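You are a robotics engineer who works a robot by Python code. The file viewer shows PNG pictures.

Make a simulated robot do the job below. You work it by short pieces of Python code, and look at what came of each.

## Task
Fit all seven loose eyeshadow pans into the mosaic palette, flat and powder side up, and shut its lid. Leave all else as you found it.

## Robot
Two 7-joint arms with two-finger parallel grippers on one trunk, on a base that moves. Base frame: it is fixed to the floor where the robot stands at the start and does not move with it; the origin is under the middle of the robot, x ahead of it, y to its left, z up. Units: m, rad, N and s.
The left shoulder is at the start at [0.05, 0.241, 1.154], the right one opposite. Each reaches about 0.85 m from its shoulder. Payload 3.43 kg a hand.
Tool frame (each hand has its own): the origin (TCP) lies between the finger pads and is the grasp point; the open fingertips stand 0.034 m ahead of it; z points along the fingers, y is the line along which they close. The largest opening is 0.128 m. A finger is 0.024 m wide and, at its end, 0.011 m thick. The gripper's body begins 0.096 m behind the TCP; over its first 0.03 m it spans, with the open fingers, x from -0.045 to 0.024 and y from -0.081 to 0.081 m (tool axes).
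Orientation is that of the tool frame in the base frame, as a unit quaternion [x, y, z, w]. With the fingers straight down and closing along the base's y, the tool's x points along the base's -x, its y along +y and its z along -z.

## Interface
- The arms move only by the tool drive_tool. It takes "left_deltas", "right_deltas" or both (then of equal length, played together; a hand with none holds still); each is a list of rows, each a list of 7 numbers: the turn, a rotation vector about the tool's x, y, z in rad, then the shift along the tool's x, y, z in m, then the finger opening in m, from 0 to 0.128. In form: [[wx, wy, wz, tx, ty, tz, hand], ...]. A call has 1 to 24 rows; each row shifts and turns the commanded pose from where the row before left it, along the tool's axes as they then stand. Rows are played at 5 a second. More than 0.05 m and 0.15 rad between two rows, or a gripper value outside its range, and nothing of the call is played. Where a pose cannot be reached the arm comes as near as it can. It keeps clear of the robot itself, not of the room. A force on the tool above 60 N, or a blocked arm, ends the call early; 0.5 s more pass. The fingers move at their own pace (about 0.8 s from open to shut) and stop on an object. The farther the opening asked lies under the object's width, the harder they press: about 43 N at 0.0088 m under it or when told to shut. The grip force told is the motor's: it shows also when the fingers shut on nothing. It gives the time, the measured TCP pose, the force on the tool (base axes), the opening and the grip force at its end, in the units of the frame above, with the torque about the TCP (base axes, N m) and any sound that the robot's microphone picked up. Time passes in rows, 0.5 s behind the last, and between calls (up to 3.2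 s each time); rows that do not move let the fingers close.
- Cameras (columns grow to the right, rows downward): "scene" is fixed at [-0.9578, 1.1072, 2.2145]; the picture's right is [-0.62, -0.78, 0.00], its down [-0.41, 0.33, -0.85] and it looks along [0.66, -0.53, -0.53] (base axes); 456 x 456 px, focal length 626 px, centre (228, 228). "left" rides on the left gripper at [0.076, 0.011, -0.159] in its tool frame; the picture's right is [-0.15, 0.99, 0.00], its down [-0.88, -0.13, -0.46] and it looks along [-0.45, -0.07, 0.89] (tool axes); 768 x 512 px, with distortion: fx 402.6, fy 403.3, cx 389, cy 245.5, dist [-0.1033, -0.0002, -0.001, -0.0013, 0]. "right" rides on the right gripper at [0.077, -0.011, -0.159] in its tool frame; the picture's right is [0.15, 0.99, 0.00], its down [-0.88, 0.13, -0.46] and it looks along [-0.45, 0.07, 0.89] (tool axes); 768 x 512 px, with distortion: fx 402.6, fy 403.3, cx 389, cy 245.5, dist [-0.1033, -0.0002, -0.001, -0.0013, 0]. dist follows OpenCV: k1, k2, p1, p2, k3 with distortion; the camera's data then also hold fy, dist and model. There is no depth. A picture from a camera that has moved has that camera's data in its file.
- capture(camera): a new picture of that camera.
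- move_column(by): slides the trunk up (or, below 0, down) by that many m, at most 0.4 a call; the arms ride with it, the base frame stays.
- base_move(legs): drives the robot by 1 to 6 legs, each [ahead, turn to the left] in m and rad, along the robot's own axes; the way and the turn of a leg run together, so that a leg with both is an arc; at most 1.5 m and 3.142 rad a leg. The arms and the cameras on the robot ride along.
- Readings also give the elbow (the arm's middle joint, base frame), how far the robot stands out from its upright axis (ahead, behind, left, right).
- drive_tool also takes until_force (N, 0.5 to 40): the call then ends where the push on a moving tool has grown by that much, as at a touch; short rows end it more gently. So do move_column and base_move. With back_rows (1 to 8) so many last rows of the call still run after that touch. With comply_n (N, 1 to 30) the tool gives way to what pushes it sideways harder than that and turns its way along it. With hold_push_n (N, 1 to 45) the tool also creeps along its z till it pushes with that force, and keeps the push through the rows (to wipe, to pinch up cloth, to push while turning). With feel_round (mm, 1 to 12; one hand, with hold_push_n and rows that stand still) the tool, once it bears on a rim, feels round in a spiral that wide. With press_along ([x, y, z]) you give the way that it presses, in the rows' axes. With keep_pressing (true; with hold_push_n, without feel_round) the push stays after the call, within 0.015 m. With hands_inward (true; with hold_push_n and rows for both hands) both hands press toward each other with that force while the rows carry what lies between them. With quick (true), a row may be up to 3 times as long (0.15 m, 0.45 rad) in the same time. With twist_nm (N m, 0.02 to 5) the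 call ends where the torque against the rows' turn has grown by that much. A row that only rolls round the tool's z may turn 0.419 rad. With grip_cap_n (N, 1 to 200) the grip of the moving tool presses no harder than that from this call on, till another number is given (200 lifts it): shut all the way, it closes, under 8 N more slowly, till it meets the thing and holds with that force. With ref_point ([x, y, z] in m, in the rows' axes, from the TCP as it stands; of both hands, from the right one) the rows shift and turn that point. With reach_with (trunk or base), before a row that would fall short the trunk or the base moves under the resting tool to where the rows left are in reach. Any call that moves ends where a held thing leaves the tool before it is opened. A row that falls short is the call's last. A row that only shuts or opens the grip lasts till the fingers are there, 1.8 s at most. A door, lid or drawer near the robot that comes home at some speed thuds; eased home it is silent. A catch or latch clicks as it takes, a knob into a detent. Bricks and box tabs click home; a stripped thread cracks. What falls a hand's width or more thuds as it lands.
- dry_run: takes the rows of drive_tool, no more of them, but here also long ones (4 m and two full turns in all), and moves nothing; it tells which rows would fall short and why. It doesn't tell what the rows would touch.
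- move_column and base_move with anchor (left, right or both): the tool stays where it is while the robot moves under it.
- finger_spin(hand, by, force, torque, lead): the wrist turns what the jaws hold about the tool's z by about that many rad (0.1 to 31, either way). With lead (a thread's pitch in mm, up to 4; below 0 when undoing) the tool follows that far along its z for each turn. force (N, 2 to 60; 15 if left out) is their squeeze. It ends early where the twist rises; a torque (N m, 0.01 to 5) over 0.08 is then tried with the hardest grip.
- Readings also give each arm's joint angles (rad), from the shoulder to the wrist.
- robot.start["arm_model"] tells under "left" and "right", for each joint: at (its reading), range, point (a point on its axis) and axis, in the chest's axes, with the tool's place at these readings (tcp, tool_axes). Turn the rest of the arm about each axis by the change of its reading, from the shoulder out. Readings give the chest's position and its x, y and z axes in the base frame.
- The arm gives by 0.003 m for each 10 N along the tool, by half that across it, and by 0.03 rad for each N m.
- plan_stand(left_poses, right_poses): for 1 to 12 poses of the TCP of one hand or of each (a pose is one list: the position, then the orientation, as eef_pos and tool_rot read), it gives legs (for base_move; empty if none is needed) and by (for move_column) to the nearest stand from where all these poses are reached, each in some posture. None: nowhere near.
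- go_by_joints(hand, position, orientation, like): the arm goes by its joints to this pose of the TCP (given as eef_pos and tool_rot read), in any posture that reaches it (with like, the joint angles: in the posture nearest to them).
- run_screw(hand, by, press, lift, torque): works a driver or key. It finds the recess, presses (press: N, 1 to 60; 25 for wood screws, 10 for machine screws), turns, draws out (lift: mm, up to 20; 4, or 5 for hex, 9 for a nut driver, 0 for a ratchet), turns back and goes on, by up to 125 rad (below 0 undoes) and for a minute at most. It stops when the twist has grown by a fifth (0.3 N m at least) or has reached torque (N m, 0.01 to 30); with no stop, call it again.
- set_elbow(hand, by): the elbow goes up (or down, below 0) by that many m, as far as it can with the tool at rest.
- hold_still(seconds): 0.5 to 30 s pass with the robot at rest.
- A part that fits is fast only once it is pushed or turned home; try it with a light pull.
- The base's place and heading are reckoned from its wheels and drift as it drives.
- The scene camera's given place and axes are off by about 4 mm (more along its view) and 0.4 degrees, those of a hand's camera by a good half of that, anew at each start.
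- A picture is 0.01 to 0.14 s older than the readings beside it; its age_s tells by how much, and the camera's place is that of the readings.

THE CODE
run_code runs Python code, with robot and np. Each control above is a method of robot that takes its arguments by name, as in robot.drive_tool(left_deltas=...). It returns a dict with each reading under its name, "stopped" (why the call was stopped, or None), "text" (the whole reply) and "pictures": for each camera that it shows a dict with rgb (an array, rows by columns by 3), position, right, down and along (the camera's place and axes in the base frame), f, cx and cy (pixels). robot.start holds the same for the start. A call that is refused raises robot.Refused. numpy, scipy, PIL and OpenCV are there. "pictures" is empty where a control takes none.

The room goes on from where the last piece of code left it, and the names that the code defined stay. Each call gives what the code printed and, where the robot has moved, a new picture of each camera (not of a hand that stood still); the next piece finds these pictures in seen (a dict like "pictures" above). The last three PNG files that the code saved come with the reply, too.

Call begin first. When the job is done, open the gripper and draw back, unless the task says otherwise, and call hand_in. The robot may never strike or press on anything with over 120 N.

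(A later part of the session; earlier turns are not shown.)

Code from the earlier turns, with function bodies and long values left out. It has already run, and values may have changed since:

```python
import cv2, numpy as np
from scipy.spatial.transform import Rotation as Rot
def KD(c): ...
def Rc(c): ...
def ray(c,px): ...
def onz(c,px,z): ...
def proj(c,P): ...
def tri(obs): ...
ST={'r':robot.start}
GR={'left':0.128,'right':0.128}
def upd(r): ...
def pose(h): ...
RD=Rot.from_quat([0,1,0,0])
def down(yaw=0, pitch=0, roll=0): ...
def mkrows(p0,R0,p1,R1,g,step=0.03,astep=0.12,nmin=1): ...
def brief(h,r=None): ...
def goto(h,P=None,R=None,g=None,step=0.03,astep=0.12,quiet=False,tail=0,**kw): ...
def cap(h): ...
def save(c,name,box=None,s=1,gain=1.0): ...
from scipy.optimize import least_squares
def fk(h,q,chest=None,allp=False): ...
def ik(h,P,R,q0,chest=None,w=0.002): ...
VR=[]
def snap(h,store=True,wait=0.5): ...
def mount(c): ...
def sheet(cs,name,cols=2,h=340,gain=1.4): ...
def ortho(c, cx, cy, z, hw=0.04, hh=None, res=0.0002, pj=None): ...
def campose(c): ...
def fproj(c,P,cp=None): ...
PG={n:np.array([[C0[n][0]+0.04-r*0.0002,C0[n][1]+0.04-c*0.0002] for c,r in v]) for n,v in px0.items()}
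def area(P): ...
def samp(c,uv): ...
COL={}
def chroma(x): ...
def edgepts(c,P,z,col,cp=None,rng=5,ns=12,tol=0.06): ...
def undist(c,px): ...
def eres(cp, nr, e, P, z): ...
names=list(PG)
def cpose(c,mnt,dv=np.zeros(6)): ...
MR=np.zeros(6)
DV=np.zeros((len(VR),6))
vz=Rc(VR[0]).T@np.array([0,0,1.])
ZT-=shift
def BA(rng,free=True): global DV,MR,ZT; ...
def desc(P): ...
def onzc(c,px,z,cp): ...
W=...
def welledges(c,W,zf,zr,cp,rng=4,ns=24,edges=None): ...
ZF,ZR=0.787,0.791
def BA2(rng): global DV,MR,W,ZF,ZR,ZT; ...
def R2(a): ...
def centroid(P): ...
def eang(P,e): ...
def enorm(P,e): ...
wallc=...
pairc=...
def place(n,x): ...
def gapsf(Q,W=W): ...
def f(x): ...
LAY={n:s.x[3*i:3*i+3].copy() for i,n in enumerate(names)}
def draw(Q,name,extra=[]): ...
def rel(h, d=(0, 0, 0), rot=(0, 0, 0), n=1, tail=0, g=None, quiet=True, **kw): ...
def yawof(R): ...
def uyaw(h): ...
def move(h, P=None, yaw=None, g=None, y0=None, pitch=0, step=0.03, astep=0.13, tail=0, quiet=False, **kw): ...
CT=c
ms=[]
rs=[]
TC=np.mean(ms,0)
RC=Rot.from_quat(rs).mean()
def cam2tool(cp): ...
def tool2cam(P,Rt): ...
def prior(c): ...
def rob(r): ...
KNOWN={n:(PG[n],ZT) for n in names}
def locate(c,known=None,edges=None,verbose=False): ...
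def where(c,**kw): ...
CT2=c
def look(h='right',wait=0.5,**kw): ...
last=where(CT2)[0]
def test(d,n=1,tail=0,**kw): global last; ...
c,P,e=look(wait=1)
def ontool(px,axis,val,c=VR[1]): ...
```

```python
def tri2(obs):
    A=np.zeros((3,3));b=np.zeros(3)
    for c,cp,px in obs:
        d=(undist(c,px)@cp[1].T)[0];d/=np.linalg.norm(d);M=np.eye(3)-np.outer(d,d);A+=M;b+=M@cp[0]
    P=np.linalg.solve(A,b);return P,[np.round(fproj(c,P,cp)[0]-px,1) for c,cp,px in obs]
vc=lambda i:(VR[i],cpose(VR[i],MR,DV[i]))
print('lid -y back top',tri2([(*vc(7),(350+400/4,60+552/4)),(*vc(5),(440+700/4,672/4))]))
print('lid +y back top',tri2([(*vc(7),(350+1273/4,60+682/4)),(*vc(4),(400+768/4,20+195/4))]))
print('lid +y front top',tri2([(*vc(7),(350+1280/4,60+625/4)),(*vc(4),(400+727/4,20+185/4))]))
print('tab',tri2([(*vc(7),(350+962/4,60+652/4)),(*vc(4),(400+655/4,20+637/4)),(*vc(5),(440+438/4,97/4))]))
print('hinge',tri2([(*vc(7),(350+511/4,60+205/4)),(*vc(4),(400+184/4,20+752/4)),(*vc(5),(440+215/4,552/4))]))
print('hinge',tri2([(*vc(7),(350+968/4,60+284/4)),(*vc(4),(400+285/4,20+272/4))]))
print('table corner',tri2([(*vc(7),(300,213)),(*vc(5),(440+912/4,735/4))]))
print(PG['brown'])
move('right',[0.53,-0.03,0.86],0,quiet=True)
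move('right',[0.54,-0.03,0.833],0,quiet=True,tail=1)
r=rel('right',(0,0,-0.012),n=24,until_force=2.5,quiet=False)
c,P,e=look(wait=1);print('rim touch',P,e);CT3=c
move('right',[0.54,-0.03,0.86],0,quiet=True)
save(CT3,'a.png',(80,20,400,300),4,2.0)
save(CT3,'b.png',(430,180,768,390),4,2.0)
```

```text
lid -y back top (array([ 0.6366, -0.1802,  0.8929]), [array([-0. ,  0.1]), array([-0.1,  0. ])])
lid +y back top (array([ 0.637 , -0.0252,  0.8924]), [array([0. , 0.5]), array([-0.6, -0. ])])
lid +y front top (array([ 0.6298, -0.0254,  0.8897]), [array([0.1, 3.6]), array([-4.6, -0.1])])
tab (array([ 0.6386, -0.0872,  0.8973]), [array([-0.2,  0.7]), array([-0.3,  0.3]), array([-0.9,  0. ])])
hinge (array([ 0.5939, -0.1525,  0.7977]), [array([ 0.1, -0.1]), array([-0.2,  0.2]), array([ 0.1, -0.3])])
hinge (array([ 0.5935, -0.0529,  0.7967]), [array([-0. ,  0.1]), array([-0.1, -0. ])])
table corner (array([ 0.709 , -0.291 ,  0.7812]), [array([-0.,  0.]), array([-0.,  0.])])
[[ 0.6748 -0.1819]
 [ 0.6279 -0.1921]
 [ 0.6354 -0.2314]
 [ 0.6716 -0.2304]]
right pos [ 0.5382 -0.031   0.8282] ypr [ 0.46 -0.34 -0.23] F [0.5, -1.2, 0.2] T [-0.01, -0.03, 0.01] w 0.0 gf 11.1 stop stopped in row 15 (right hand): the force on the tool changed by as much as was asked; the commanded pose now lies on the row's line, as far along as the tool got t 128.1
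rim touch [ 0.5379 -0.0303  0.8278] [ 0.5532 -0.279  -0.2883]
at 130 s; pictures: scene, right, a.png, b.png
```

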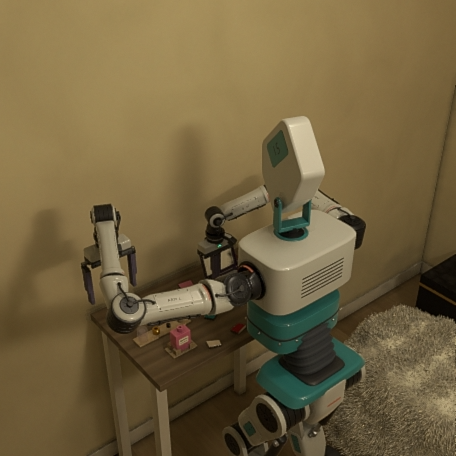

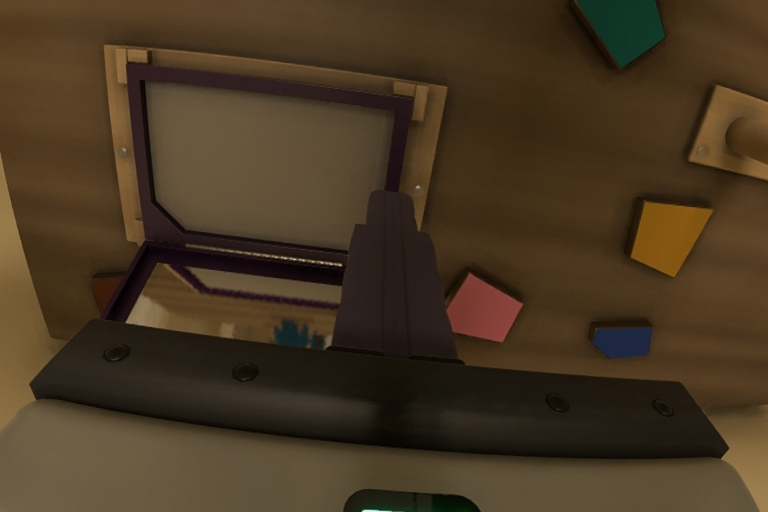

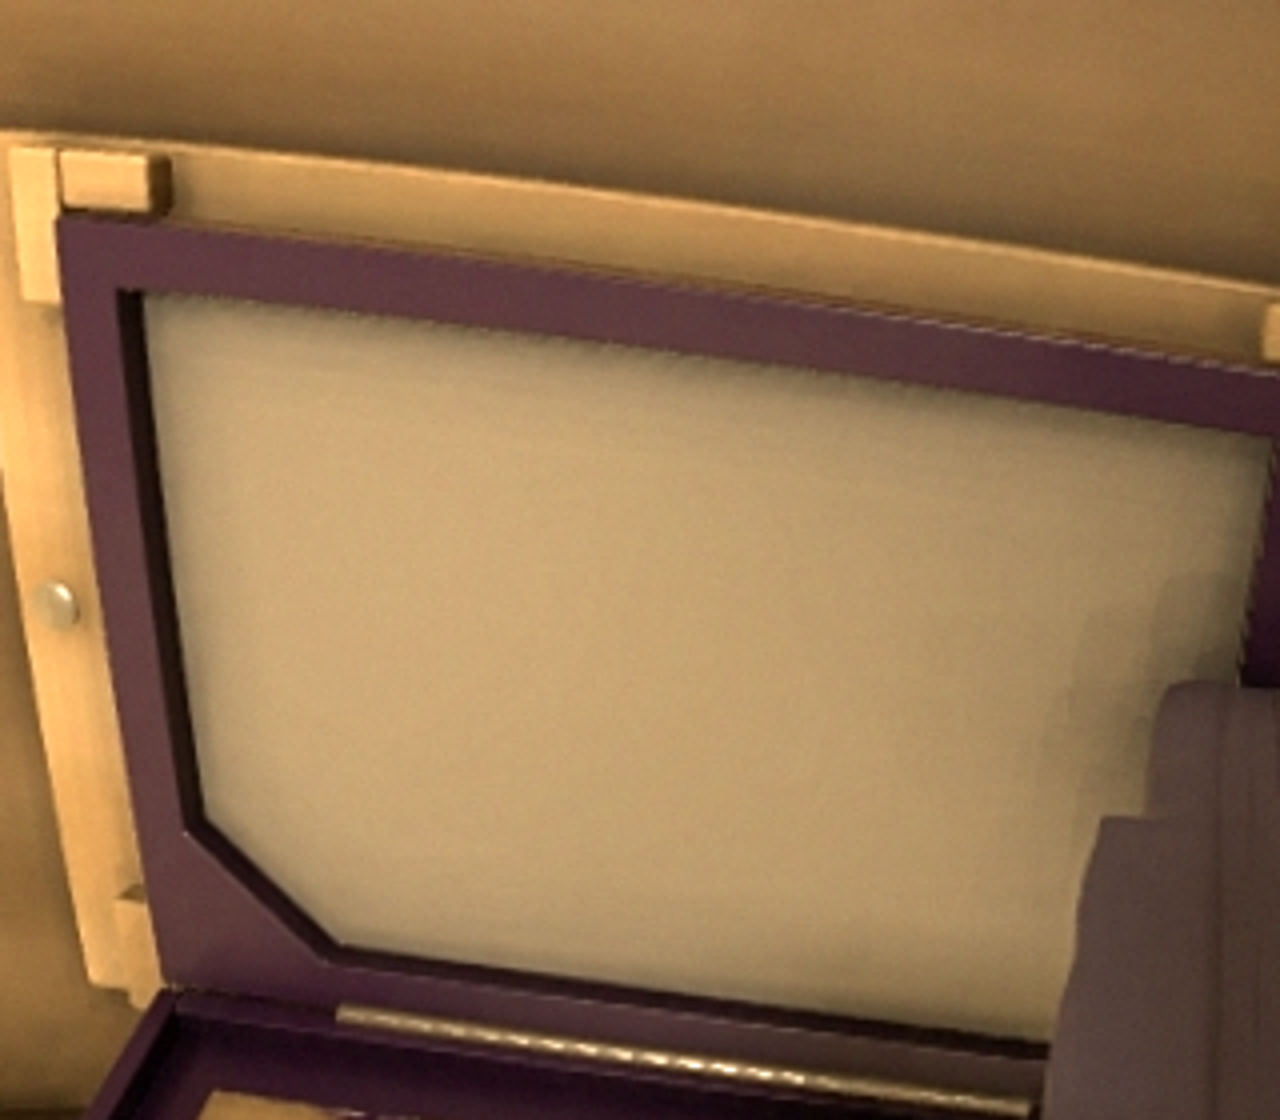

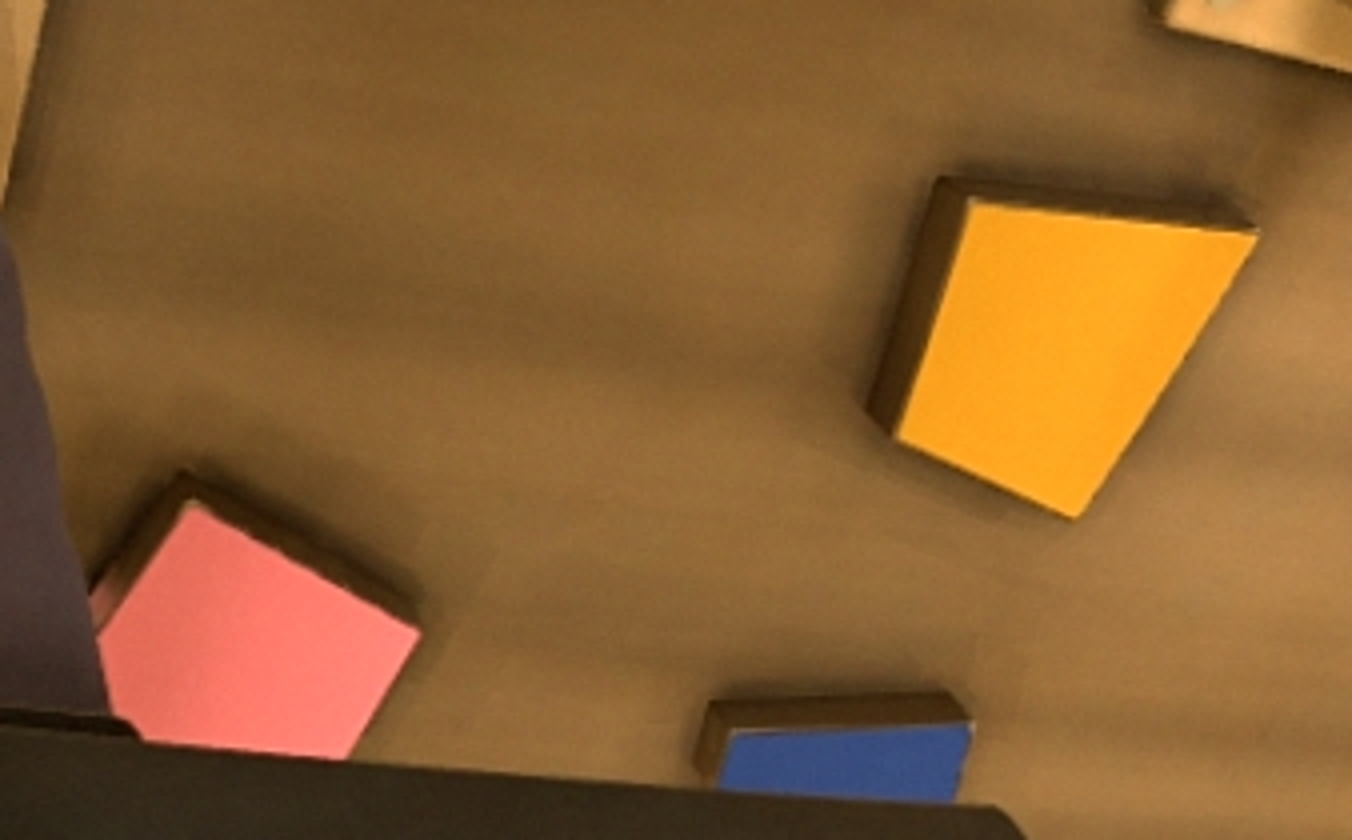

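```python
cp=locate(CT3,verbose=True)
def heightof(c,cp,top,bot,zt):
    P=onzc(c,top,zt,cp)[0];zs=np.linspace(zt-0.015,zt,151);u=fproj(c,np.c_[np.tile(P[:2],(151,1)),zs],cp);k=np.argmin(np.linalg.norm(u-bot,axis=1));return round(zt-zs[k],4),np.round(np.linalg.norm(u[k]-bot),2)
o=np.array([430,180])-0.375
for t,b in [((970,198),(940,177)),((894,438),(865,408)),((192,500),(184,470)),((731,732),(710,702)),((972,722),(948,692))]: print(heightof(CT3,cp,np.array(t)/4+o,np.array(b)/4+o,ZT))
o=np.array([80,20])-0.375
for t,b in [((117,288),(143,292)),((186,833),(204,818)),((326,961),(341,944))]: print('wall',heightof(CT3,cp,np.array(t)/4+o,np.array(b)/4+o,ZF+0.005),onzc(CT3,np.array(t)/4+o,ZF+0.005,cp),onzc(CT3,np.array(b)/4+o,ZF,cp))
print(W)
for e in range(5):
    a,b=W[e],W[(e+1)%5];n=enorm(W,e);ss=np.arange(-0.006,0.0061,0.0005);ts=np.linspace(0.15,0.5,20)
    pts=a+(b-a)*ts[:,None,None]+n*ss[None,:,None]
    uv=fproj(CT3,np.c_[pts.reshape(-1,2),np.full(pts.size//2,ZF+0.005)],cp).reshape(20,-1,2)
    print(e,np.round(samp(CT3,uv).mean(0)[:,1]).astype(int))
```

```text
loc n 229 med 0.11 dx [-0.06 -0.12 -0.02 -1.02  0.8   0.73]
(np.float64(0.0075), np.float64(0.2))
(np.float64(0.0086), np.float64(0.07))
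(np.float64(0.0078), np.float64(0.36))
(np.float64(0.0078), np.float64(0.38))
(np.float64(0.0079), np.float64(0.03))
wall (np.float64(0.0049), np.float64(2.41)) [[ 0.4957 -0.1726  0.7946]] [[ 0.4968 -0.1725  0.7896]]
wall (np.float64(0.0047), np.float64(0.26)) [[ 0.5683 -0.1725  0.7946]] [[ 0.5684 -0.1727  0.7896]]
wall (np.float64(0.0047), np.float64(0.33)) [[ 0.5858 -0.154   0.7946]] [[ 0.5858 -0.1543  0.7896]]
[[ 0.5679 -0.1727]
 [ 0.5856 -0.1548]
 [ 0.5858 -0.0328]
 [ 0.4961 -0.0328]
 [ 0.496  -0.1726]]
0 [60 59 53 40 21  9  7  8  8  8  9 14 25 33 33 31 30 30 30 30 30 30 30 30 30]
1 [63 61 60 59 57 47 27 13 10 11 11 13 20 28 30 26 25 25 24 24 23 22 21 20 20]
2 [31 31 31 31 31 30 30 30 30 30 29 29 28 28 27 27 27 26 26 26 26 26 27 27 27]
3 [70 69 69 68 67 65 63 61 58 56 53 51 48 42 31 26 27 27 27 27 27 27 27 27 27]
4 [69 66 64 62 60 45 18  8  9 10 10 10 15 27 31 31 31 31 31 31 31 31 31 31 31]
at 130 s; pictures: none, as the robot has not moved
```

```python
for c in (CT,CT2,CT3): VR.append(c)
DV=np.vstack([DV,np.zeros((3,6))])
DEP=0.0049;BH=0.0
def offs(P,d):
    m=len(P);d=np.broadcast_to(d,m);N=np.array([enorm(P,e) for e in range(m)]);b=np.sum(N*P,1)+d
    return np.array([np.linalg.solve(N[[e-1,e]],b[[e-1,e]]) for e in range(m)])
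def BA3(rng):
    global MR,ZT,DV,W,ZF,ZR,BH
    obs=[];wo=[]
    for i,c in enumerate(VR):
        cp=cpose(c,MR,DV[i])
        for n in names:
            E=edgepts(c,PG[n],ZT,COL[n],cp,3)
            if len(E)>=14: obs.append((i,n,E[:,0].astype(int),undist(c,E[:,1:])))
        E=welledges(c,W,ZF,ZR,cp,rng)
        if len(E)>=14: wo.append((i,E[:,0].astype(int),E[:,1]>0,undist(c,E[:,2:])))
    def unp(x):
        k=19;pg={}
        for n in names: m=PG[n].size;pg[n]=x[k:k+m].reshape(-1,2);k+=m
        return x[:6],x[6],x[7],x[8],x[9:19].reshape(5,2),pg,x[k:].reshape(-1,6)
    def f(x,det=False):
        mn,z,zf,bh,w,pg,dv=unp(x);cps=[cpose(c,mn,dv[i]) for i,c in enumerate(VR)];w2=offs(w,bh)
        r=[eres(cps[i],nr,e,pg[n],z) for i,n,e,nr in obs]
        r2=[np.where(ins,eres(cps[i],nr,e,w,zf),eres(cps[i],nr,e,w2,zf+DEP)) for i,e,ins,nr in wo]
        if det: return r,r2
        return np.r_[rob(np.concatenate(r+r2)/0.4),mn[:3]@vz/1e-5,mn[:3]/0.003,mn[3:]/0.005,(dv[:,:3]/0.0005).ravel(),(dv[:,3:]/0.002).ravel()]
    x0=np.r_[MR,ZT,ZF,BH,W.ravel(),np.concatenate([PG[n].ravel() for n in names]),DV.ravel()]
    s=least_squares(f,x0,x_scale=1e-3,max_nfev=12)
    MR,ZT,ZF,BH,W,pg,DV=unp(s.x);ZR=ZF+DEP;PG.update(pg);r,r2=f(s.x,True)
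    print('MR',MR,'Z',ZT,ZF,ZR,'BH',BH,'med',np.median(np.abs(np.concatenate(r))))
    print([(o[0],int((~o[2]).sum()),round(float(np.median(np.abs(x))),2)) for o,x in zip(wo,r2)])
BA3(4);BA3(3)
print(W,*desc(W))
for n in names: print(n,*desc(PG[n]),PG[n].mean(0))
```

```text
MR [ 0.0006 -0.0021 -0.0011 -0.0007 -0.0006  0.0026] Z 0.7892815007065835 0.789429932240928 0.794329932240928 BH 0.00043043239886224067 med 0.08998779275886007
[(0, 21, 0.17), (1, 16, 0.11), (2, 21, 0.12), (3, 18, 0.1), (4, 24, 0.15), (5, 0, 0.06), (6, 24, 0.13), (7, 25, 0.08), (8, 20, 0.12), (9, 18, 0.08), (10, 34, 0.16), (11, 43, 0.14), (12, 45, 0.15), (13, 17, 0.19), (14, 38, 0.16), (15, 8, 0.08), (16, 17, 0.07), (17, 18, 0.06), (18, 8, 0.1), (19, 16, 0.13)]
MR [ 0.0006 -0.0021 -0.0011 -0.0008 -0.0005  0.0028] Z 0.7893046228782821 0.7893569179860157 0.7942569179860157 BH 0.0004191750827211133 med 0.08743009555244892
[(0, 22, 0.16), (1, 15, 0.11), (2, 21, 0.12), (3, 19, 0.1), (4, 24, 0.15), (5, 0, 0.06), (6, 24, 0.15), (7, 25, 0.09), (8, 20, 0.11), (9, 18, 0.08), (10, 34, 0.14), (11, 44, 0.14), (12, 45, 0.13), (13, 16, 0.18), (14, 38, 0.16), (15, 8, 0.07), (16, 14, 0.07), (17, 18, 0.08), (18, 7, 0.09), (19, 17, 0.18)]
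[[ 0.5679 -0.1725]
 [ 0.5857 -0.1546]
 [ 0.5858 -0.0326]
 [ 0.4961 -0.0324]
 [ 0.496  -0.1724]] L [ 25.2 122.1  89.8 140.1  71.8] ang [134.8 135.2  90.1  89.9  90. ] A 12399
teal L [29.4 32.  41.6 44.9] ang [96.4 99.2 99.2 65.3] A 1313 [0.4286 0.083 ]
red L [43.6 28.7 45.6 25.1] ang [105.9  79.9  95.   79.3] A 1178 [0.3133 0.0507]
cream L [29.5 39.7 22.1 43.7] ang [73.8 96.6 89.9 99.7] A 1058 [0.3041 0.1637]
yellow L [53.6 53.1 40.1 42.6] ang [ 80.7  81.3  83.6 114.5] A 2182 [0.5463 0.1593]
pink L [35.8 47.6 49.6 53.1] ang [ 90.  106.2  82.4  81.4] A 2121 [0.6217 0.0489]
blue L [31.6 27.3 45.9 13.8 24.1] ang [135.2  83.8 100.7  85.2 135.2] A 1220 [0.6364 0.1642]
brown L [47.8 39.9 36.6 47.4] ang [74.1 91.9 96.9 97.1] A 1814 [ 0.6524 -0.2085]
at 130 s; pictures: none, as the robot has not moved
```

```python
ms=[];rs=[]
for i,c in enumerate(VR):
    if i==0: continue
    t,R=cpose(c,MR);ms.append(c['Rt'].inv().apply(t-c['tcp']));rs.append((c['Rt'].inv()*Rot.from_matrix(R)).as_quat())
TC=np.mean(ms,0);RC=Rot.from_quat(rs).mean();print(TC)
KNOWN={n:(PG[n].copy(),ZT) for n in names}
def locate(c,known=None,edges=None,verbose=False):
    known=KNOWN if known is None else known
    cp0=prior(c);x=np.zeros(6);W2=offs(W,BH)
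    mk=lambda x:(cp0[0]+x[:3],Rot.from_rotvec(x[3:]).as_matrix()@cp0[1])
    for rng in (4,2.5):
        cp=mk(x);obs=[]
        for n,(P,z) in known.items():
            E=edgepts(c,P,z,COL[n],cp,rng)
            if len(E)>=10: obs.append((P,z,E[:,0].astype(int),undist(c,E[:,1:])))
        E=welledges(c,W,ZF,ZR,cp,rng,edges=edges)
        for ins,z,w in ((1,ZF,W),(0,ZR,W2)):
            F=E[E[:,1]==ins]
            if len(F): obs.append((w,z,F[:,0].astype(int),undist(c,F[:,2:])))
        if not obs: return cp0
        g=lambda x:np.concatenate([eres(mk(x),nr,e,P,z) for P,z,e,nr in obs])
        s=least_squares(lambda x:np.r_[rob(g(x)/0.4),x[:3]/0.0004,x[3:]/0.0015],x,x_scale=1e-3);x=s.x
    if verbose: print('   loc n',len(g(x)),'med %.2f'%np.median(np.abs(g(x))),'dx',np.round(x*1000,2))
    return mk(x)
for c in (CT,CT2,CT3): print(where(c,verbose=True))
SH={n:PG[n]-centroid(PG[n]) for n in names}
CUR={n:np.r_[centroid(PG[n]),0.0] for n in names}
def layout():
    def f(x):
        Q={n:place(n,x[3*i:3*i+3]) for i,n in enumerate(names)};gw,gp=gapsf(Q,W)
        return np.r_[(gw-x[-2]).ravel(),(gp-x[-1]).ravel()]*1000
    s=least_squares(f,np.r_[np.concatenate([LAY[n] for n in names]),0.0013,0.0026],loss='soft_l1',f_scale=0.15);print(s.x[-2:]*1000,np.abs(s.fun).max())
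    for i,n in enumerate(names): LAY[n]=s.x[3*i:3*i+3].copy()
layout()
RIM=0.0007
def grasp_def(n,ef,s,twist=0.0):
    # in the pan's own frame: centre, closing direction angle, width. s: pad centre along the edge's CCW direction from the centroid
    P=offs(SH[n],RIM);a=eang(P,ef)+np.radians(twist);t=np.array([np.cos(a),np.sin(a)]);u=np.array([t[1],-t[0]])
    pts=np.vstack([P[i]+(P[(i+1)%len(P)]-P[i])*np.linspace(0,1,200)[:,None] for i in range(len(P))])
    b=pts[np.abs(pts@t-s)<=0.012]@u
    return t*s+u*(b.max()+b.min())/2,a,b.max()-b.min()
def grasp_at(gd,x,near):
    G=R2(x[2])@gd[0]+x[:2];y=np.degrees(gd[1]+x[2]);y+=180*np.round((near-y)/180);return G,y
GD={'pink':grasp_def('pink',0,0.004)}
print(GD['pink'],grasp_at(GD['pink'],CUR['pink'],0),grasp_at(GD['pink'],LAY['pink'],0))
G,y=grasp_at(GD['pink'],CUR['pink'],0)
move('right',[0.55,0.04,0.87],y,g=GD['pink'][2]+0.012,quiet=True)
move('right',[*G,0.845],y,tail=1)
c,P,e=look(verbose=True);print(P,e)
```

```text
[ 0.0792 -0.0114 -0.1589]
   loc n 92 med 0.10 dx [-0.2   0.17 -0.39  0.41  1.14  1.64]
(array([ 0.4415, -0.0191,  0.8138]), array([-0.0296, -0.0717, -0.1155]))
   loc n 206 med 0.10 dx [-0.26  0.44 -0.28 -0.62  0.53 -0.29]
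(array([ 0.5499, -0.1011,  0.8226]), array([-0.047 , -0.1655, -0.289 ]))
   loc n 228 med 0.10 dx [ 0.15 -0.05 -0.01 -0.32  0.48  0.23]
(array([ 0.5381, -0.0302,  0.8278]), array([ 0.5241, -0.2995, -0.2455]))
[1.0714 2.8998] 0.9423751506789212
(array([-0.0039,  0.0011]), np.float64(3.006026839697963), np.float64(0.05254543717538791)) (array([0.6178, 0.0485]), np.float64(-7.767348982257857)) (array([ 0.5598, -0.0592]), np.float64(-0.206560094700734))
right pos [0.6159 0.0487 0.8443] ypr [-8.02 -0.01 -0.11] F [-0.3, -0.2, 0.3] T [0.0, 0.01, -0.01] w 0.064 gf 0.1 stop None t 132.2
   q [1.545, -0.164, -1.864, 0.766, -1.379, 1.351, -2.089]
   loc n 205 med 0.11 dx [ 0.45 -0.47  0.45 -0.89 -1.24  1.88]
[0.6166 0.0481 0.8449] [-7.9909 -0.2591  0.022 ]
at 133 s; pictures: scene, right
```

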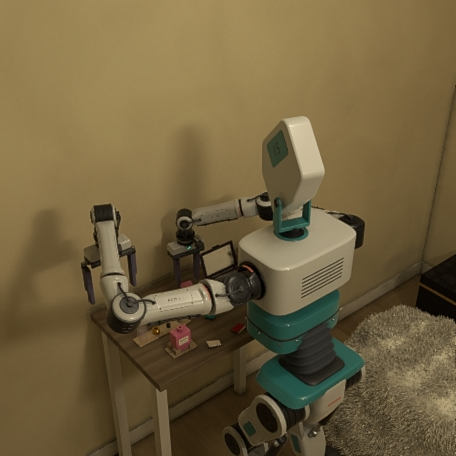

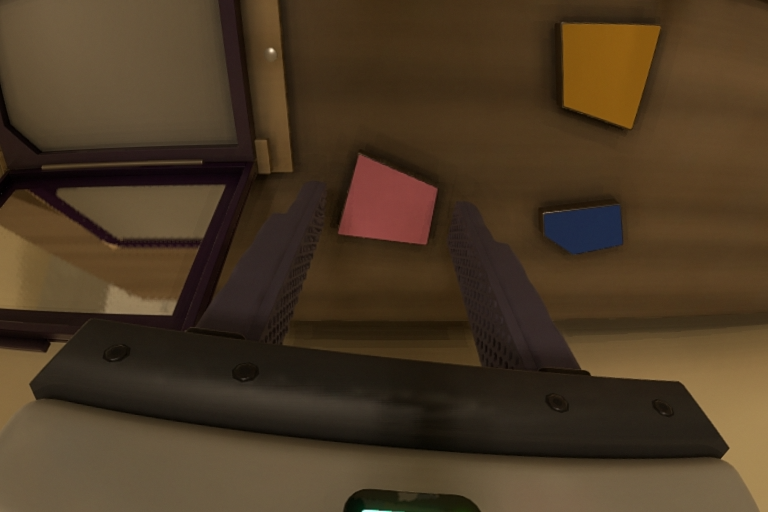

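```python
Z_TAB,Z_FLOOR,Z_RIM=0.8138,0.8226,0.8277
def wrap(a): return (a+180)%360-180
def servo(Pt,yaw,tol=0.0006,ztol=0.0003,atol=0.3,it=5,st=None,guard=None,**kw):
    c,P,e=st or look(**kw)
    for k in range(it):
        d=np.array(Pt)-P;Rn=Rot.from_euler('ZYX',e,degrees=True)*RD;rv=(down(yaw)*Rn.inv()).as_rotvec()
        if np.linalg.norm(d[:2])<tol and abs(d[2])<ztol and np.degrees(np.abs(rv).max())<atol: break
        n=max(1,int(np.ceil(np.linalg.norm(d)/0.004)))
        if np.degrees(np.abs(rv).max())<atol*0.7: rv=rv*0
        gain=1.0 if k<2 else 0.7
        r=rel('right',d*gain,rv*gain,n=min(n,20),**({'until_force':guard} if guard else {}))
        c,P,e=look(**kw)
        if r['stopped']: print('STOP',r['stopped'],r['right_force']);break
    print('servo',k,'err mm',np.round((P-Pt)*1000,2),'ypr err',np.round([wrap(e[0]-yaw),e[1],e[2]],2),'F',ST['r']['right_force'])
    return c,P,e
st=servo([*G,0.825],y,tol=0.0008,ztol=0.001,st=(c,P,e))
st=servo([*G,Z_TAB+0.0035],y,tol=0.001,st=st,guard=5)
CG=st[0]
def grip(h,g,cap=None,n=4):
    GR[h]=g;kw={'grip_cap_n':cap} if cap else {}
    upd(robot.drive_tool(**{h+'_deltas':[[0,0,0,0,0,0,g]]*n},**kw));upd(robot.hold_still(seconds=0.8));brief(h)
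grip('right',0.0,cap=14,n=6)
c1=snap('right',store=False)
rel('right',(0,0,0.02),n=5,quiet=False)
KNOWN.pop('pink')
c2,P,e=look(verbose=True);brief('right')
save(np.hstack([x['rgb'][120:300,290:490] for x in (CG,c1,c2)]),'a.png',s=2.6,gain=1.7)
```

```text
servo 1 err mm [ 0.54  0.08 -0.  ] ypr err [-0.23 -0.14 -0.02] F [-0.4, -0.3, 0.9]
servo 3 err mm [ 0.12  0.21 -0.14] ypr err [-0.21  0.01  0.13] F [-0.2, 0.2, 0.9]
right pos [0.618  0.0479 0.8174] ypr [-8.15  0.02  0.23] F [-0.4, -0.3, -0.2] T [0.04, -0.03, -0.01] w 0.0516 gf 11.4 stop None t 141.1
right pos [0.6172 0.0479 0.839 ] ypr [-8.15  0.02  0.34] F [-0.5, 0.5, -0.5] T [0.0, -0.04, -0.02] w 0.0516 gf 12.0 stop None t 142.9
   loc n 151 med 0.11 dx [ 0.39  0.16  0.03  0.17 -0.5   1.42]
right pos [0.6172 0.0478 0.8389] ypr [-8.15  0.02  0.23] F [-0.2, 0.7, -1.2] T [0.01, -0.01, 0.0] w 0.0516 gf 11.7 stop None t 143.4
at 143 s; pictures: scene, right, a.png
```

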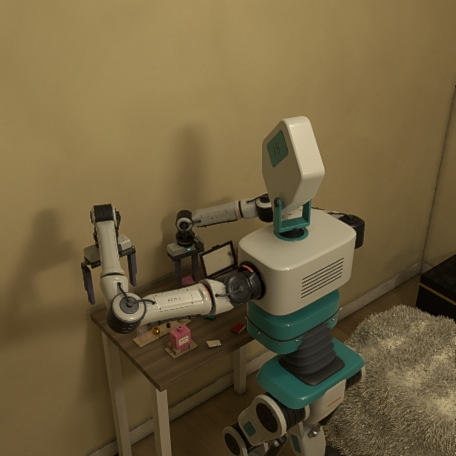

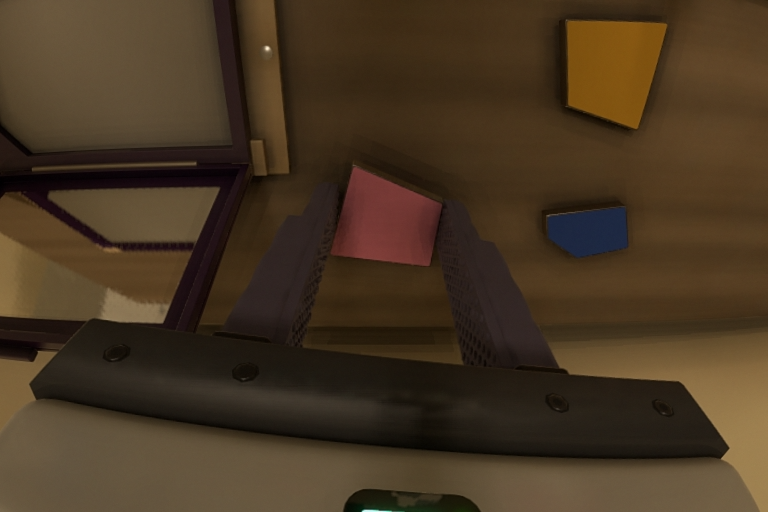

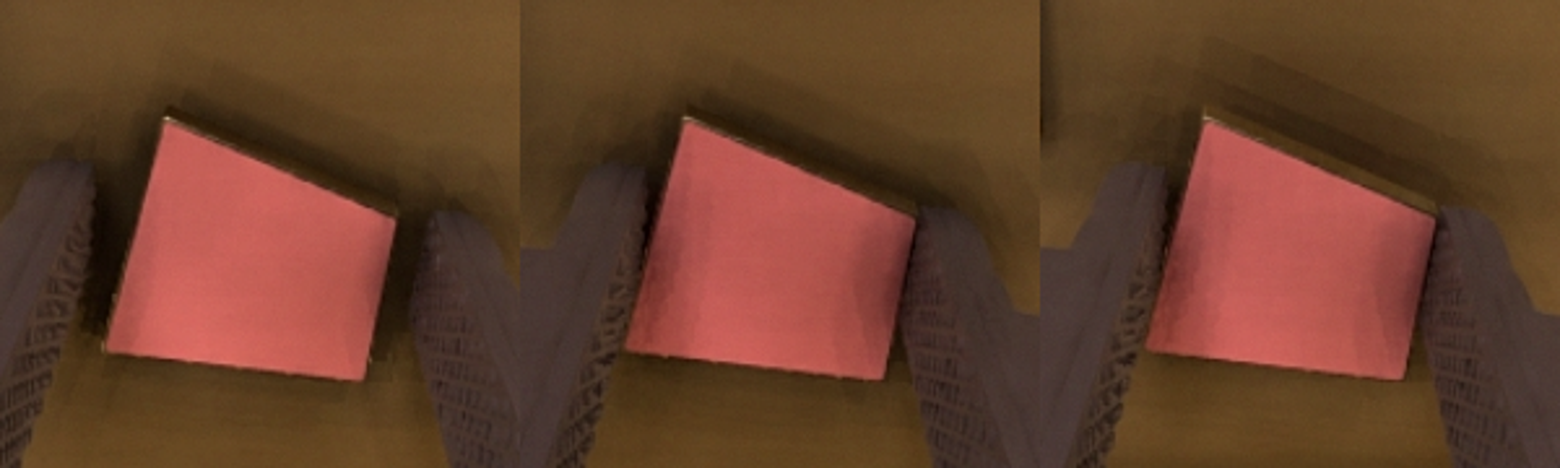

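```python
HELD={}
def hold_init(n,c,known):
    P,R=cam2tool(locate(c,known=known));x=CUR[n]
    HELD.update(n=n,t=R.inv().apply(np.r_[x[:2],ZT]-P),R=R.inv()*Rot.from_euler('z',x[2]))
def inhand(c,verbose=True,rngs=(4,2.5),stilt=0.02):
    n=HELD['n'];t0,R0=HELD['t'],HELD['R'];x=np.zeros(6)
    def mk(x):
        t=t0+x[:3];R=Rot.from_rotvec(x[3:])*R0
        return R.inv().apply(TC-t),(R.inv()*RC).as_matrix()
    for rng in rngs:
        E=edgepts(c,SH[n],0.0,COL[n],mk(x),rng,ns=20,tol=0.08);e=E[:,0].astype(int);nr=undist(c,E[:,1:])
        g=lambda x:eres(mk(x),nr,e,SH[n],0.0)
        x=least_squares(lambda x:np.r_[rob(g(x)/0.3),x[:2]/0.003,x[2]/0.0005,x[3:5]/stilt,x[5]/0.1],x,x_scale=1e-3).x
    HELD['t']=t0+x[:3];HELD['R']=Rot.from_rotvec(x[3:])*R0
    if verbose: print('inhand',np.bincount(e),'med %.2f'%np.median(np.abs(g(x))),'d mm',np.round(x[:3]*1000,2),'deg',np.round(np.degrees(x[3:]),2),'t',HELD['t'],'normal',HELD['R'].apply([0,0,1]))
def heldworld(P,e):
    R=Rot.from_euler('ZYX',e,degrees=True)*RD;t=P+R.apply(HELD['t']);Rp=R*HELD['R']
    return t+Rp.apply(np.c_[SH[HELD['n']],np.zeros(len(SH[HELD['n']]))]),np.r_[t[:2],Rp.as_euler('ZYX')[0]]
def tool_for(x,near):
    a=(down(0)*HELD['R']).as_euler('ZYX')[0];yaw=np.degrees(x[2]-a);yaw+=360*np.round((near-yaw)/360)
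    return x[:2]-down(yaw).apply(HELD['t'])[:2],yaw
hold_init('pink',CG,{**KNOWN,'pink':(PG['pink'],ZT)});H0=dict(HELD)
for cc in (CG,c1,c2): HELD.update(H0);inhand(cc)
G,y=tool_for(LAY['pink']+[-0.002,-0.002,0],0);print(G,y)
move('right',[0.555,0.045,0.85],y,quiet=True)
move('right',[*G,0.85],y,quiet=True)
move('right',[*G,0.84],y,tail=1)
c,P,e=look(verbose=True);inhand(c);print(P,e,heldworld(P,e)[0])
```

```text
inhand [20 20 20 20] med 0.08 d mm [-0.24 -0.05  0.2 ] deg [ 0.47  0.07 -0.08] t [-0.0042 -0.0009  0.0281] normal [-0.001   0.0104 -0.9999]
inhand [ 6 20 11 20] med 0.07 d mm [-0.04 -0.06  0.1 ] deg [ 0.27  0.06 -0.05] t [-0.004  -0.0009  0.028 ] normal [-0.0009  0.007  -1.    ]
inhand [ 6 20 11 20] med 0.07 d mm [ 0.02 -0.07  0.1 ] deg [ 0.31 -0.03 -0.02] t [-0.0039 -0.0009  0.028 ] normal [ 0.0007  0.0076 -1.    ]
[ 0.5579 -0.0608] -0.4429460554212331
right pos [ 0.5581 -0.0611  0.8398] ypr [-0.57  0.23 -0.  ] F [0.4, -0.1, -0.3] T [-0.03, -0.04, 0.03] w 0.0516 gf 12.3 stop None t 146.4
   q [1.637, 0.288, -1.913, 1.45, -1.461, 1.262, -2.0]
   loc n 188 med 0.10 dx [-0.04  0.05 -0.76 -0.97 -0.41 -0.61]
inhand [11 20 19 20] med 0.11 d mm [-0.15 -0.03  0.07] deg [ 0.   -0.12 -0.02] t [-0.0041 -0.0009  0.028 ] normal [ 0.0028  0.0076 -1.    ]
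[ 0.5583 -0.0606  0.8394] [-0.4438  0.2214 -0.0812] [[ 0.5833 -0.0355  0.8111]
 [ 0.5475 -0.0354  0.8111]
 [ 0.5341 -0.0811  0.8115]
 [ 0.5831 -0.0886  0.8116]]
at 147 s; pictures: scene, right
```

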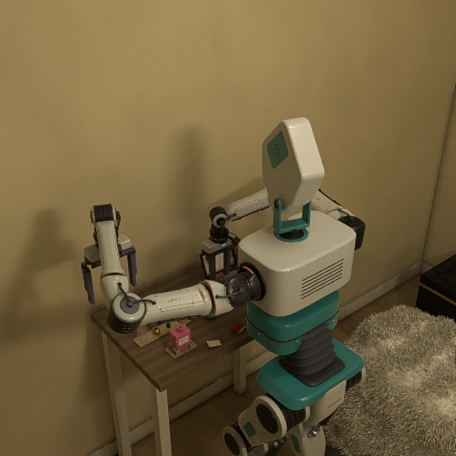

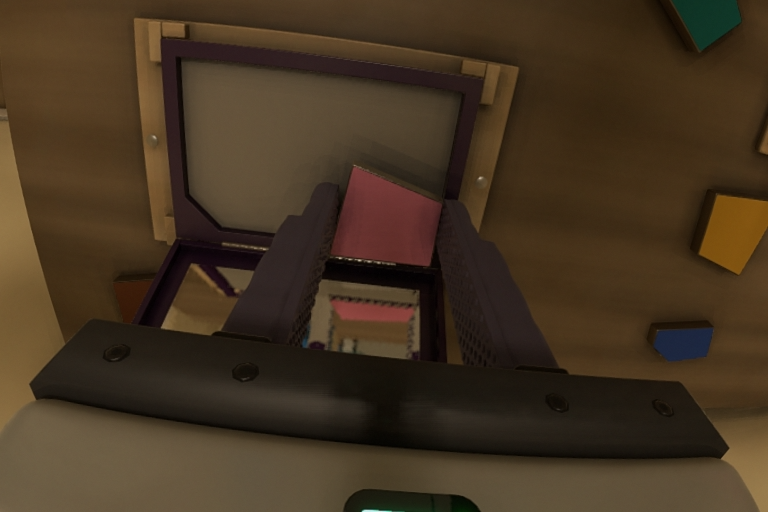

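```python
def gaps(n,Pn):
    out={}
    for m,e,w in wallc:
        if m==n: out['w%d'%w]=np.round(-(Pn[[e,(e+1)%len(Pn)],:2]-W[w])@enorm(W,w)*1000,2)
    for a,e,b,f in pairc:
        if b==n: a,e,b,f=b,f,a,e
        if a==n and b in PLACED: out[b]=np.round((Pn[[e,(e+1)%len(Pn)],:2]-PLACED[b][f])@enorm(PLACED[b],f)*1000,2)
    return out
PLACED={}
def report(st):
    c,P,e=st;inhand(c,verbose=False);Pn,x=heldworld(P,e);print('z',round(P[2],4),'top z',Pn[:,2],'gaps',gaps(HELD['n'],Pn),'F',ST['r']['right_force'],'t',HELD['t'])
st=servo([*G,Z_RIM+0.0008],y,tol=0.001,st=(c,P,e),guard=4);report(st)
r=rel('right',(0,0.0035,0),n=10,until_force=2.5,quiet=False);st=look();report(st)
r=rel('right',(0.003,0,0),n=10,until_force=2.5,quiet=False);st=look();report(st)
save(st[0],'a.png',(290,130,500,300),5,1.7)
```

```text
servo 1 err mm [-0.23 -0.8   0.14] ypr err [ 0.    0.21 -0.04] F [0.5, 0.5, -0.5]
z 0.8286 top z [0.8001 0.8001 0.8006 0.8007] gaps {'w2': array([4.04, 4.01]), 'w1': array([3.2 , 3.12])} F [0.5, 0.5, -0.5] t [-0.0041 -0.0009  0.0282]
right pos [ 0.5582 -0.0574  0.8286] ypr [-0.46  0.23 -0.  ] F [-0.1, -1.3, -0.1] T [-0.03, 0.04, -0.02] w 0.0516 gf 11.9 stop None t 151.0
z 0.8288 top z [0.8002 0.8004 0.8008 0.8007] gaps {'w2': array([0.01, 0.03]), 'w1': array([3.69, 3.69])} F [0.2, -0.7, 0.1] t [-0.0041 -0.0009  0.0283]
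right pos [ 0.5611 -0.0582  0.8289] ypr [-0.46  0.23 -0.  ] F [0.5, 0.5, -0.3] T [-0.01, 0.01, 0.0] w 0.0516 gf 11.8 stop None t 153.6
z 0.8287 top z [0.8003 0.8003 0.8006 0.8006] gaps {'w2': array([0.57, 0.55]), 'w1': array([-0.26, -0.31])} F [0.1, 0.0, -0.4] t [-0.0041 -0.0009  0.0282]
at 154 s; pictures: scene, right, a.png
```

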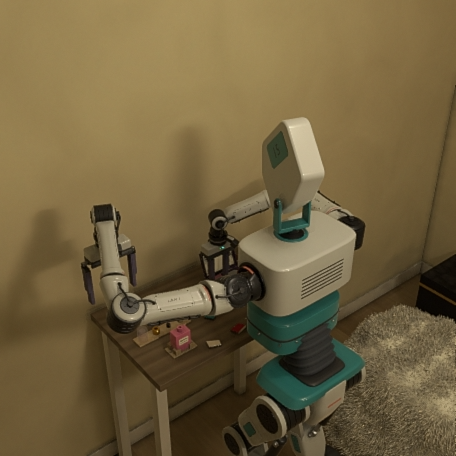

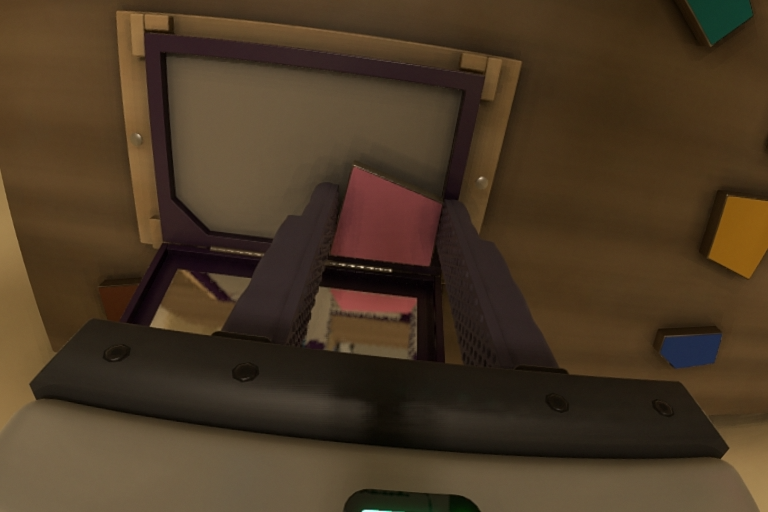

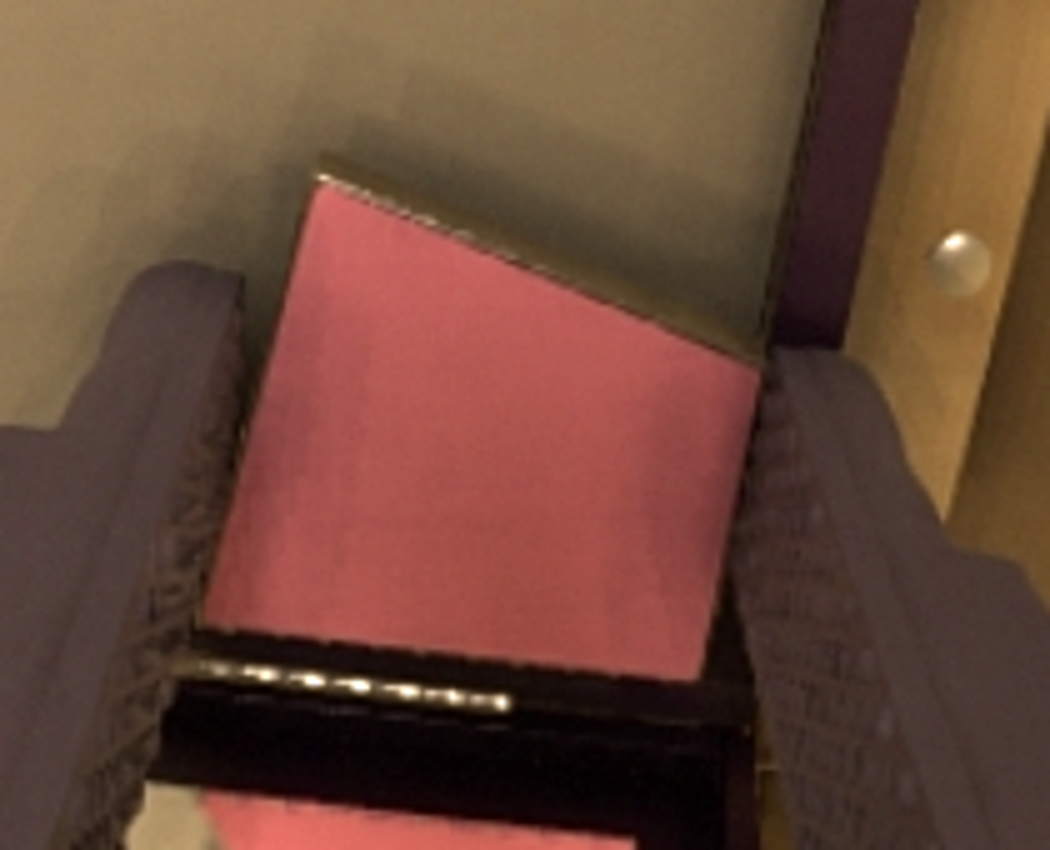

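```python
c=st[0]
for kw in (dict(),dict(known={}),dict(edges=[])):
    P,e=where(c,verbose=True,**kw);Pn,x=heldworld(P,e);print(P,e,gaps('pink',Pn))
cpa=locate(c,known={});
a=ortho(c,0.541,-0.1025,ZR,0.1,0.07,0.0002,pj=lambda c,P:fproj(c,P,cpa))
cpb=locate(CT2,known={});b=ortho(CT2,0.541,-0.1025,ZR,0.1,0.07,0.0002,pj=lambda c,P:fproj(c,P,cpb))
save(np.vstack([a,b]),'a.png',gain=2)
```

```text
loc n 174 med 0.14 dx [ 0.   -0.21 -0.07 -1.16  1.25 -1.34]
[ 0.5611 -0.0582  0.8287] [-0.4397  0.2314 -0.0574] {'w2': array([0.57, 0.55]), 'w1': array([-0.26, -0.31])}
   loc n 58 med 0.12 dx [-0.63 -0.41 -0.18 -1.09  1.65 -0.83]
[ 0.5604 -0.0583  0.8286] [-0.4106  0.2542 -0.0532] {'w2': array([0.69, 0.69]), 'w1': array([0.44, 0.41])}
   loc n 126 med 0.10 dx [ 0.26  0.07 -0.19 -1.53  1.28 -0.73]
[ 0.5614 -0.0579  0.8286] [-0.4051  0.2332 -0.0784] {'w2': array([0.29, 0.29]), 'w1': array([-0.52, -0.55])}
at 154 s; pictures: a.png
```

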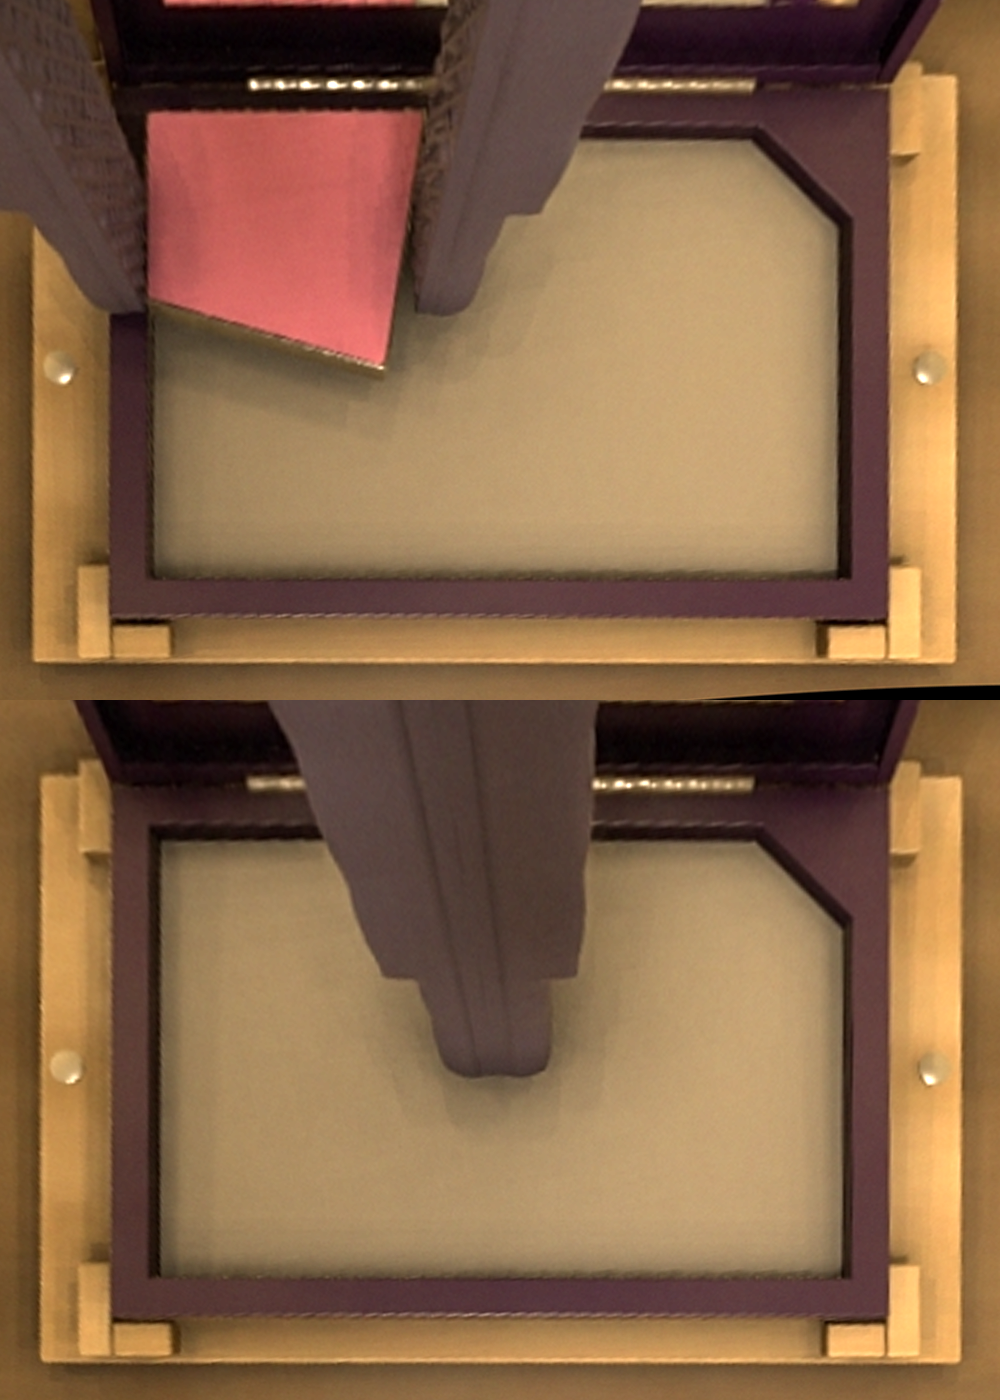

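```python
PK={}
def plook(**kw): return look(known=PK,**kw)
def fitpan(c,cp,n,x0,z,rngs=(5,2.5),verbose=True,freez=False):
    x=np.r_[x0,z]
    for rng in rngs:
        E=edgepts(c,place(n,x),x[3],COL[n],cp,rng,ns=20,tol=0.08);e=E[:,0].astype(int);nr=undist(c,E[:,1:])
        g=lambda x:eres(cp,nr,e,place(n,x),x[3])
        x=least_squares(lambda v:np.r_[rob(g(v)/0.3),(v[:2]-x0[:2])/0.01,(v[2]-x0[2])/0.3,(v[3]-z)/(0.003 if freez else 1e-5)],x,x_scale=1e-3).x
    if verbose: print(n,np.bincount(e),'med %.2f'%np.median(np.abs(g(x))),'x',x[:2],round(np.degrees(x[2]),2),'z',round(x[3],4))
    return x
ZP=ZF+0.0083
rel('right',(0,0,-0.0006))
st=plook();report(st);xrel=heldworld(st[1],st[2])[1]
grip('right',0.058)
rel('right',(0,0,0.02),n=5)
c,P,e=plook(verbose=True)
x=fitpan(c,locate(c,known={}),'pink',xrel,ZP,freez=True);print(gaps('pink',place('pink',x)))
x=fitpan(c,locate(c,known={}),'pink',xrel,ZP);print(gaps('pink',place('pink',x)))
save(c,'a.png',(150,0,550,300),3,1.7)
```

```text
z 0.8284 top z [0.7998 0.7997 0.8001 0.8003] gaps {'w2': array([0.99, 0.96]), 'w1': array([0.37, 0.29])} F [-0.7, 0.3, -0.1] t [-0.0042 -0.0009  0.0284]
right pos [ 0.5616 -0.0581  0.8282] ypr [-0.11 -0.   -0.23] F [0.4, -0.4, 0.0] T [0.0, -0.03, -0.02] w 0.058 gf 0.1 stop None t 157.1
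   loc n 55 med 0.11 dx [-0.39 -0.16 -0.17 -0.39  1.24 -0.49]
pink [20 20 20 20] med 0.10 x [ 0.5641 -0.0596] 7.69 z 0.798
{'w2': array([0.93, 0.96]), 'w1': array([0.79, 0.81])}
pink [20 20 20 20] med 0.11 x [ 0.5642 -0.0596] 7.73 z 0.7977
{'w2': array([0.89, 0.95]), 'w1': array([0.65, 0.71])}
at 159 s; pictures: scene, right, a.png
```

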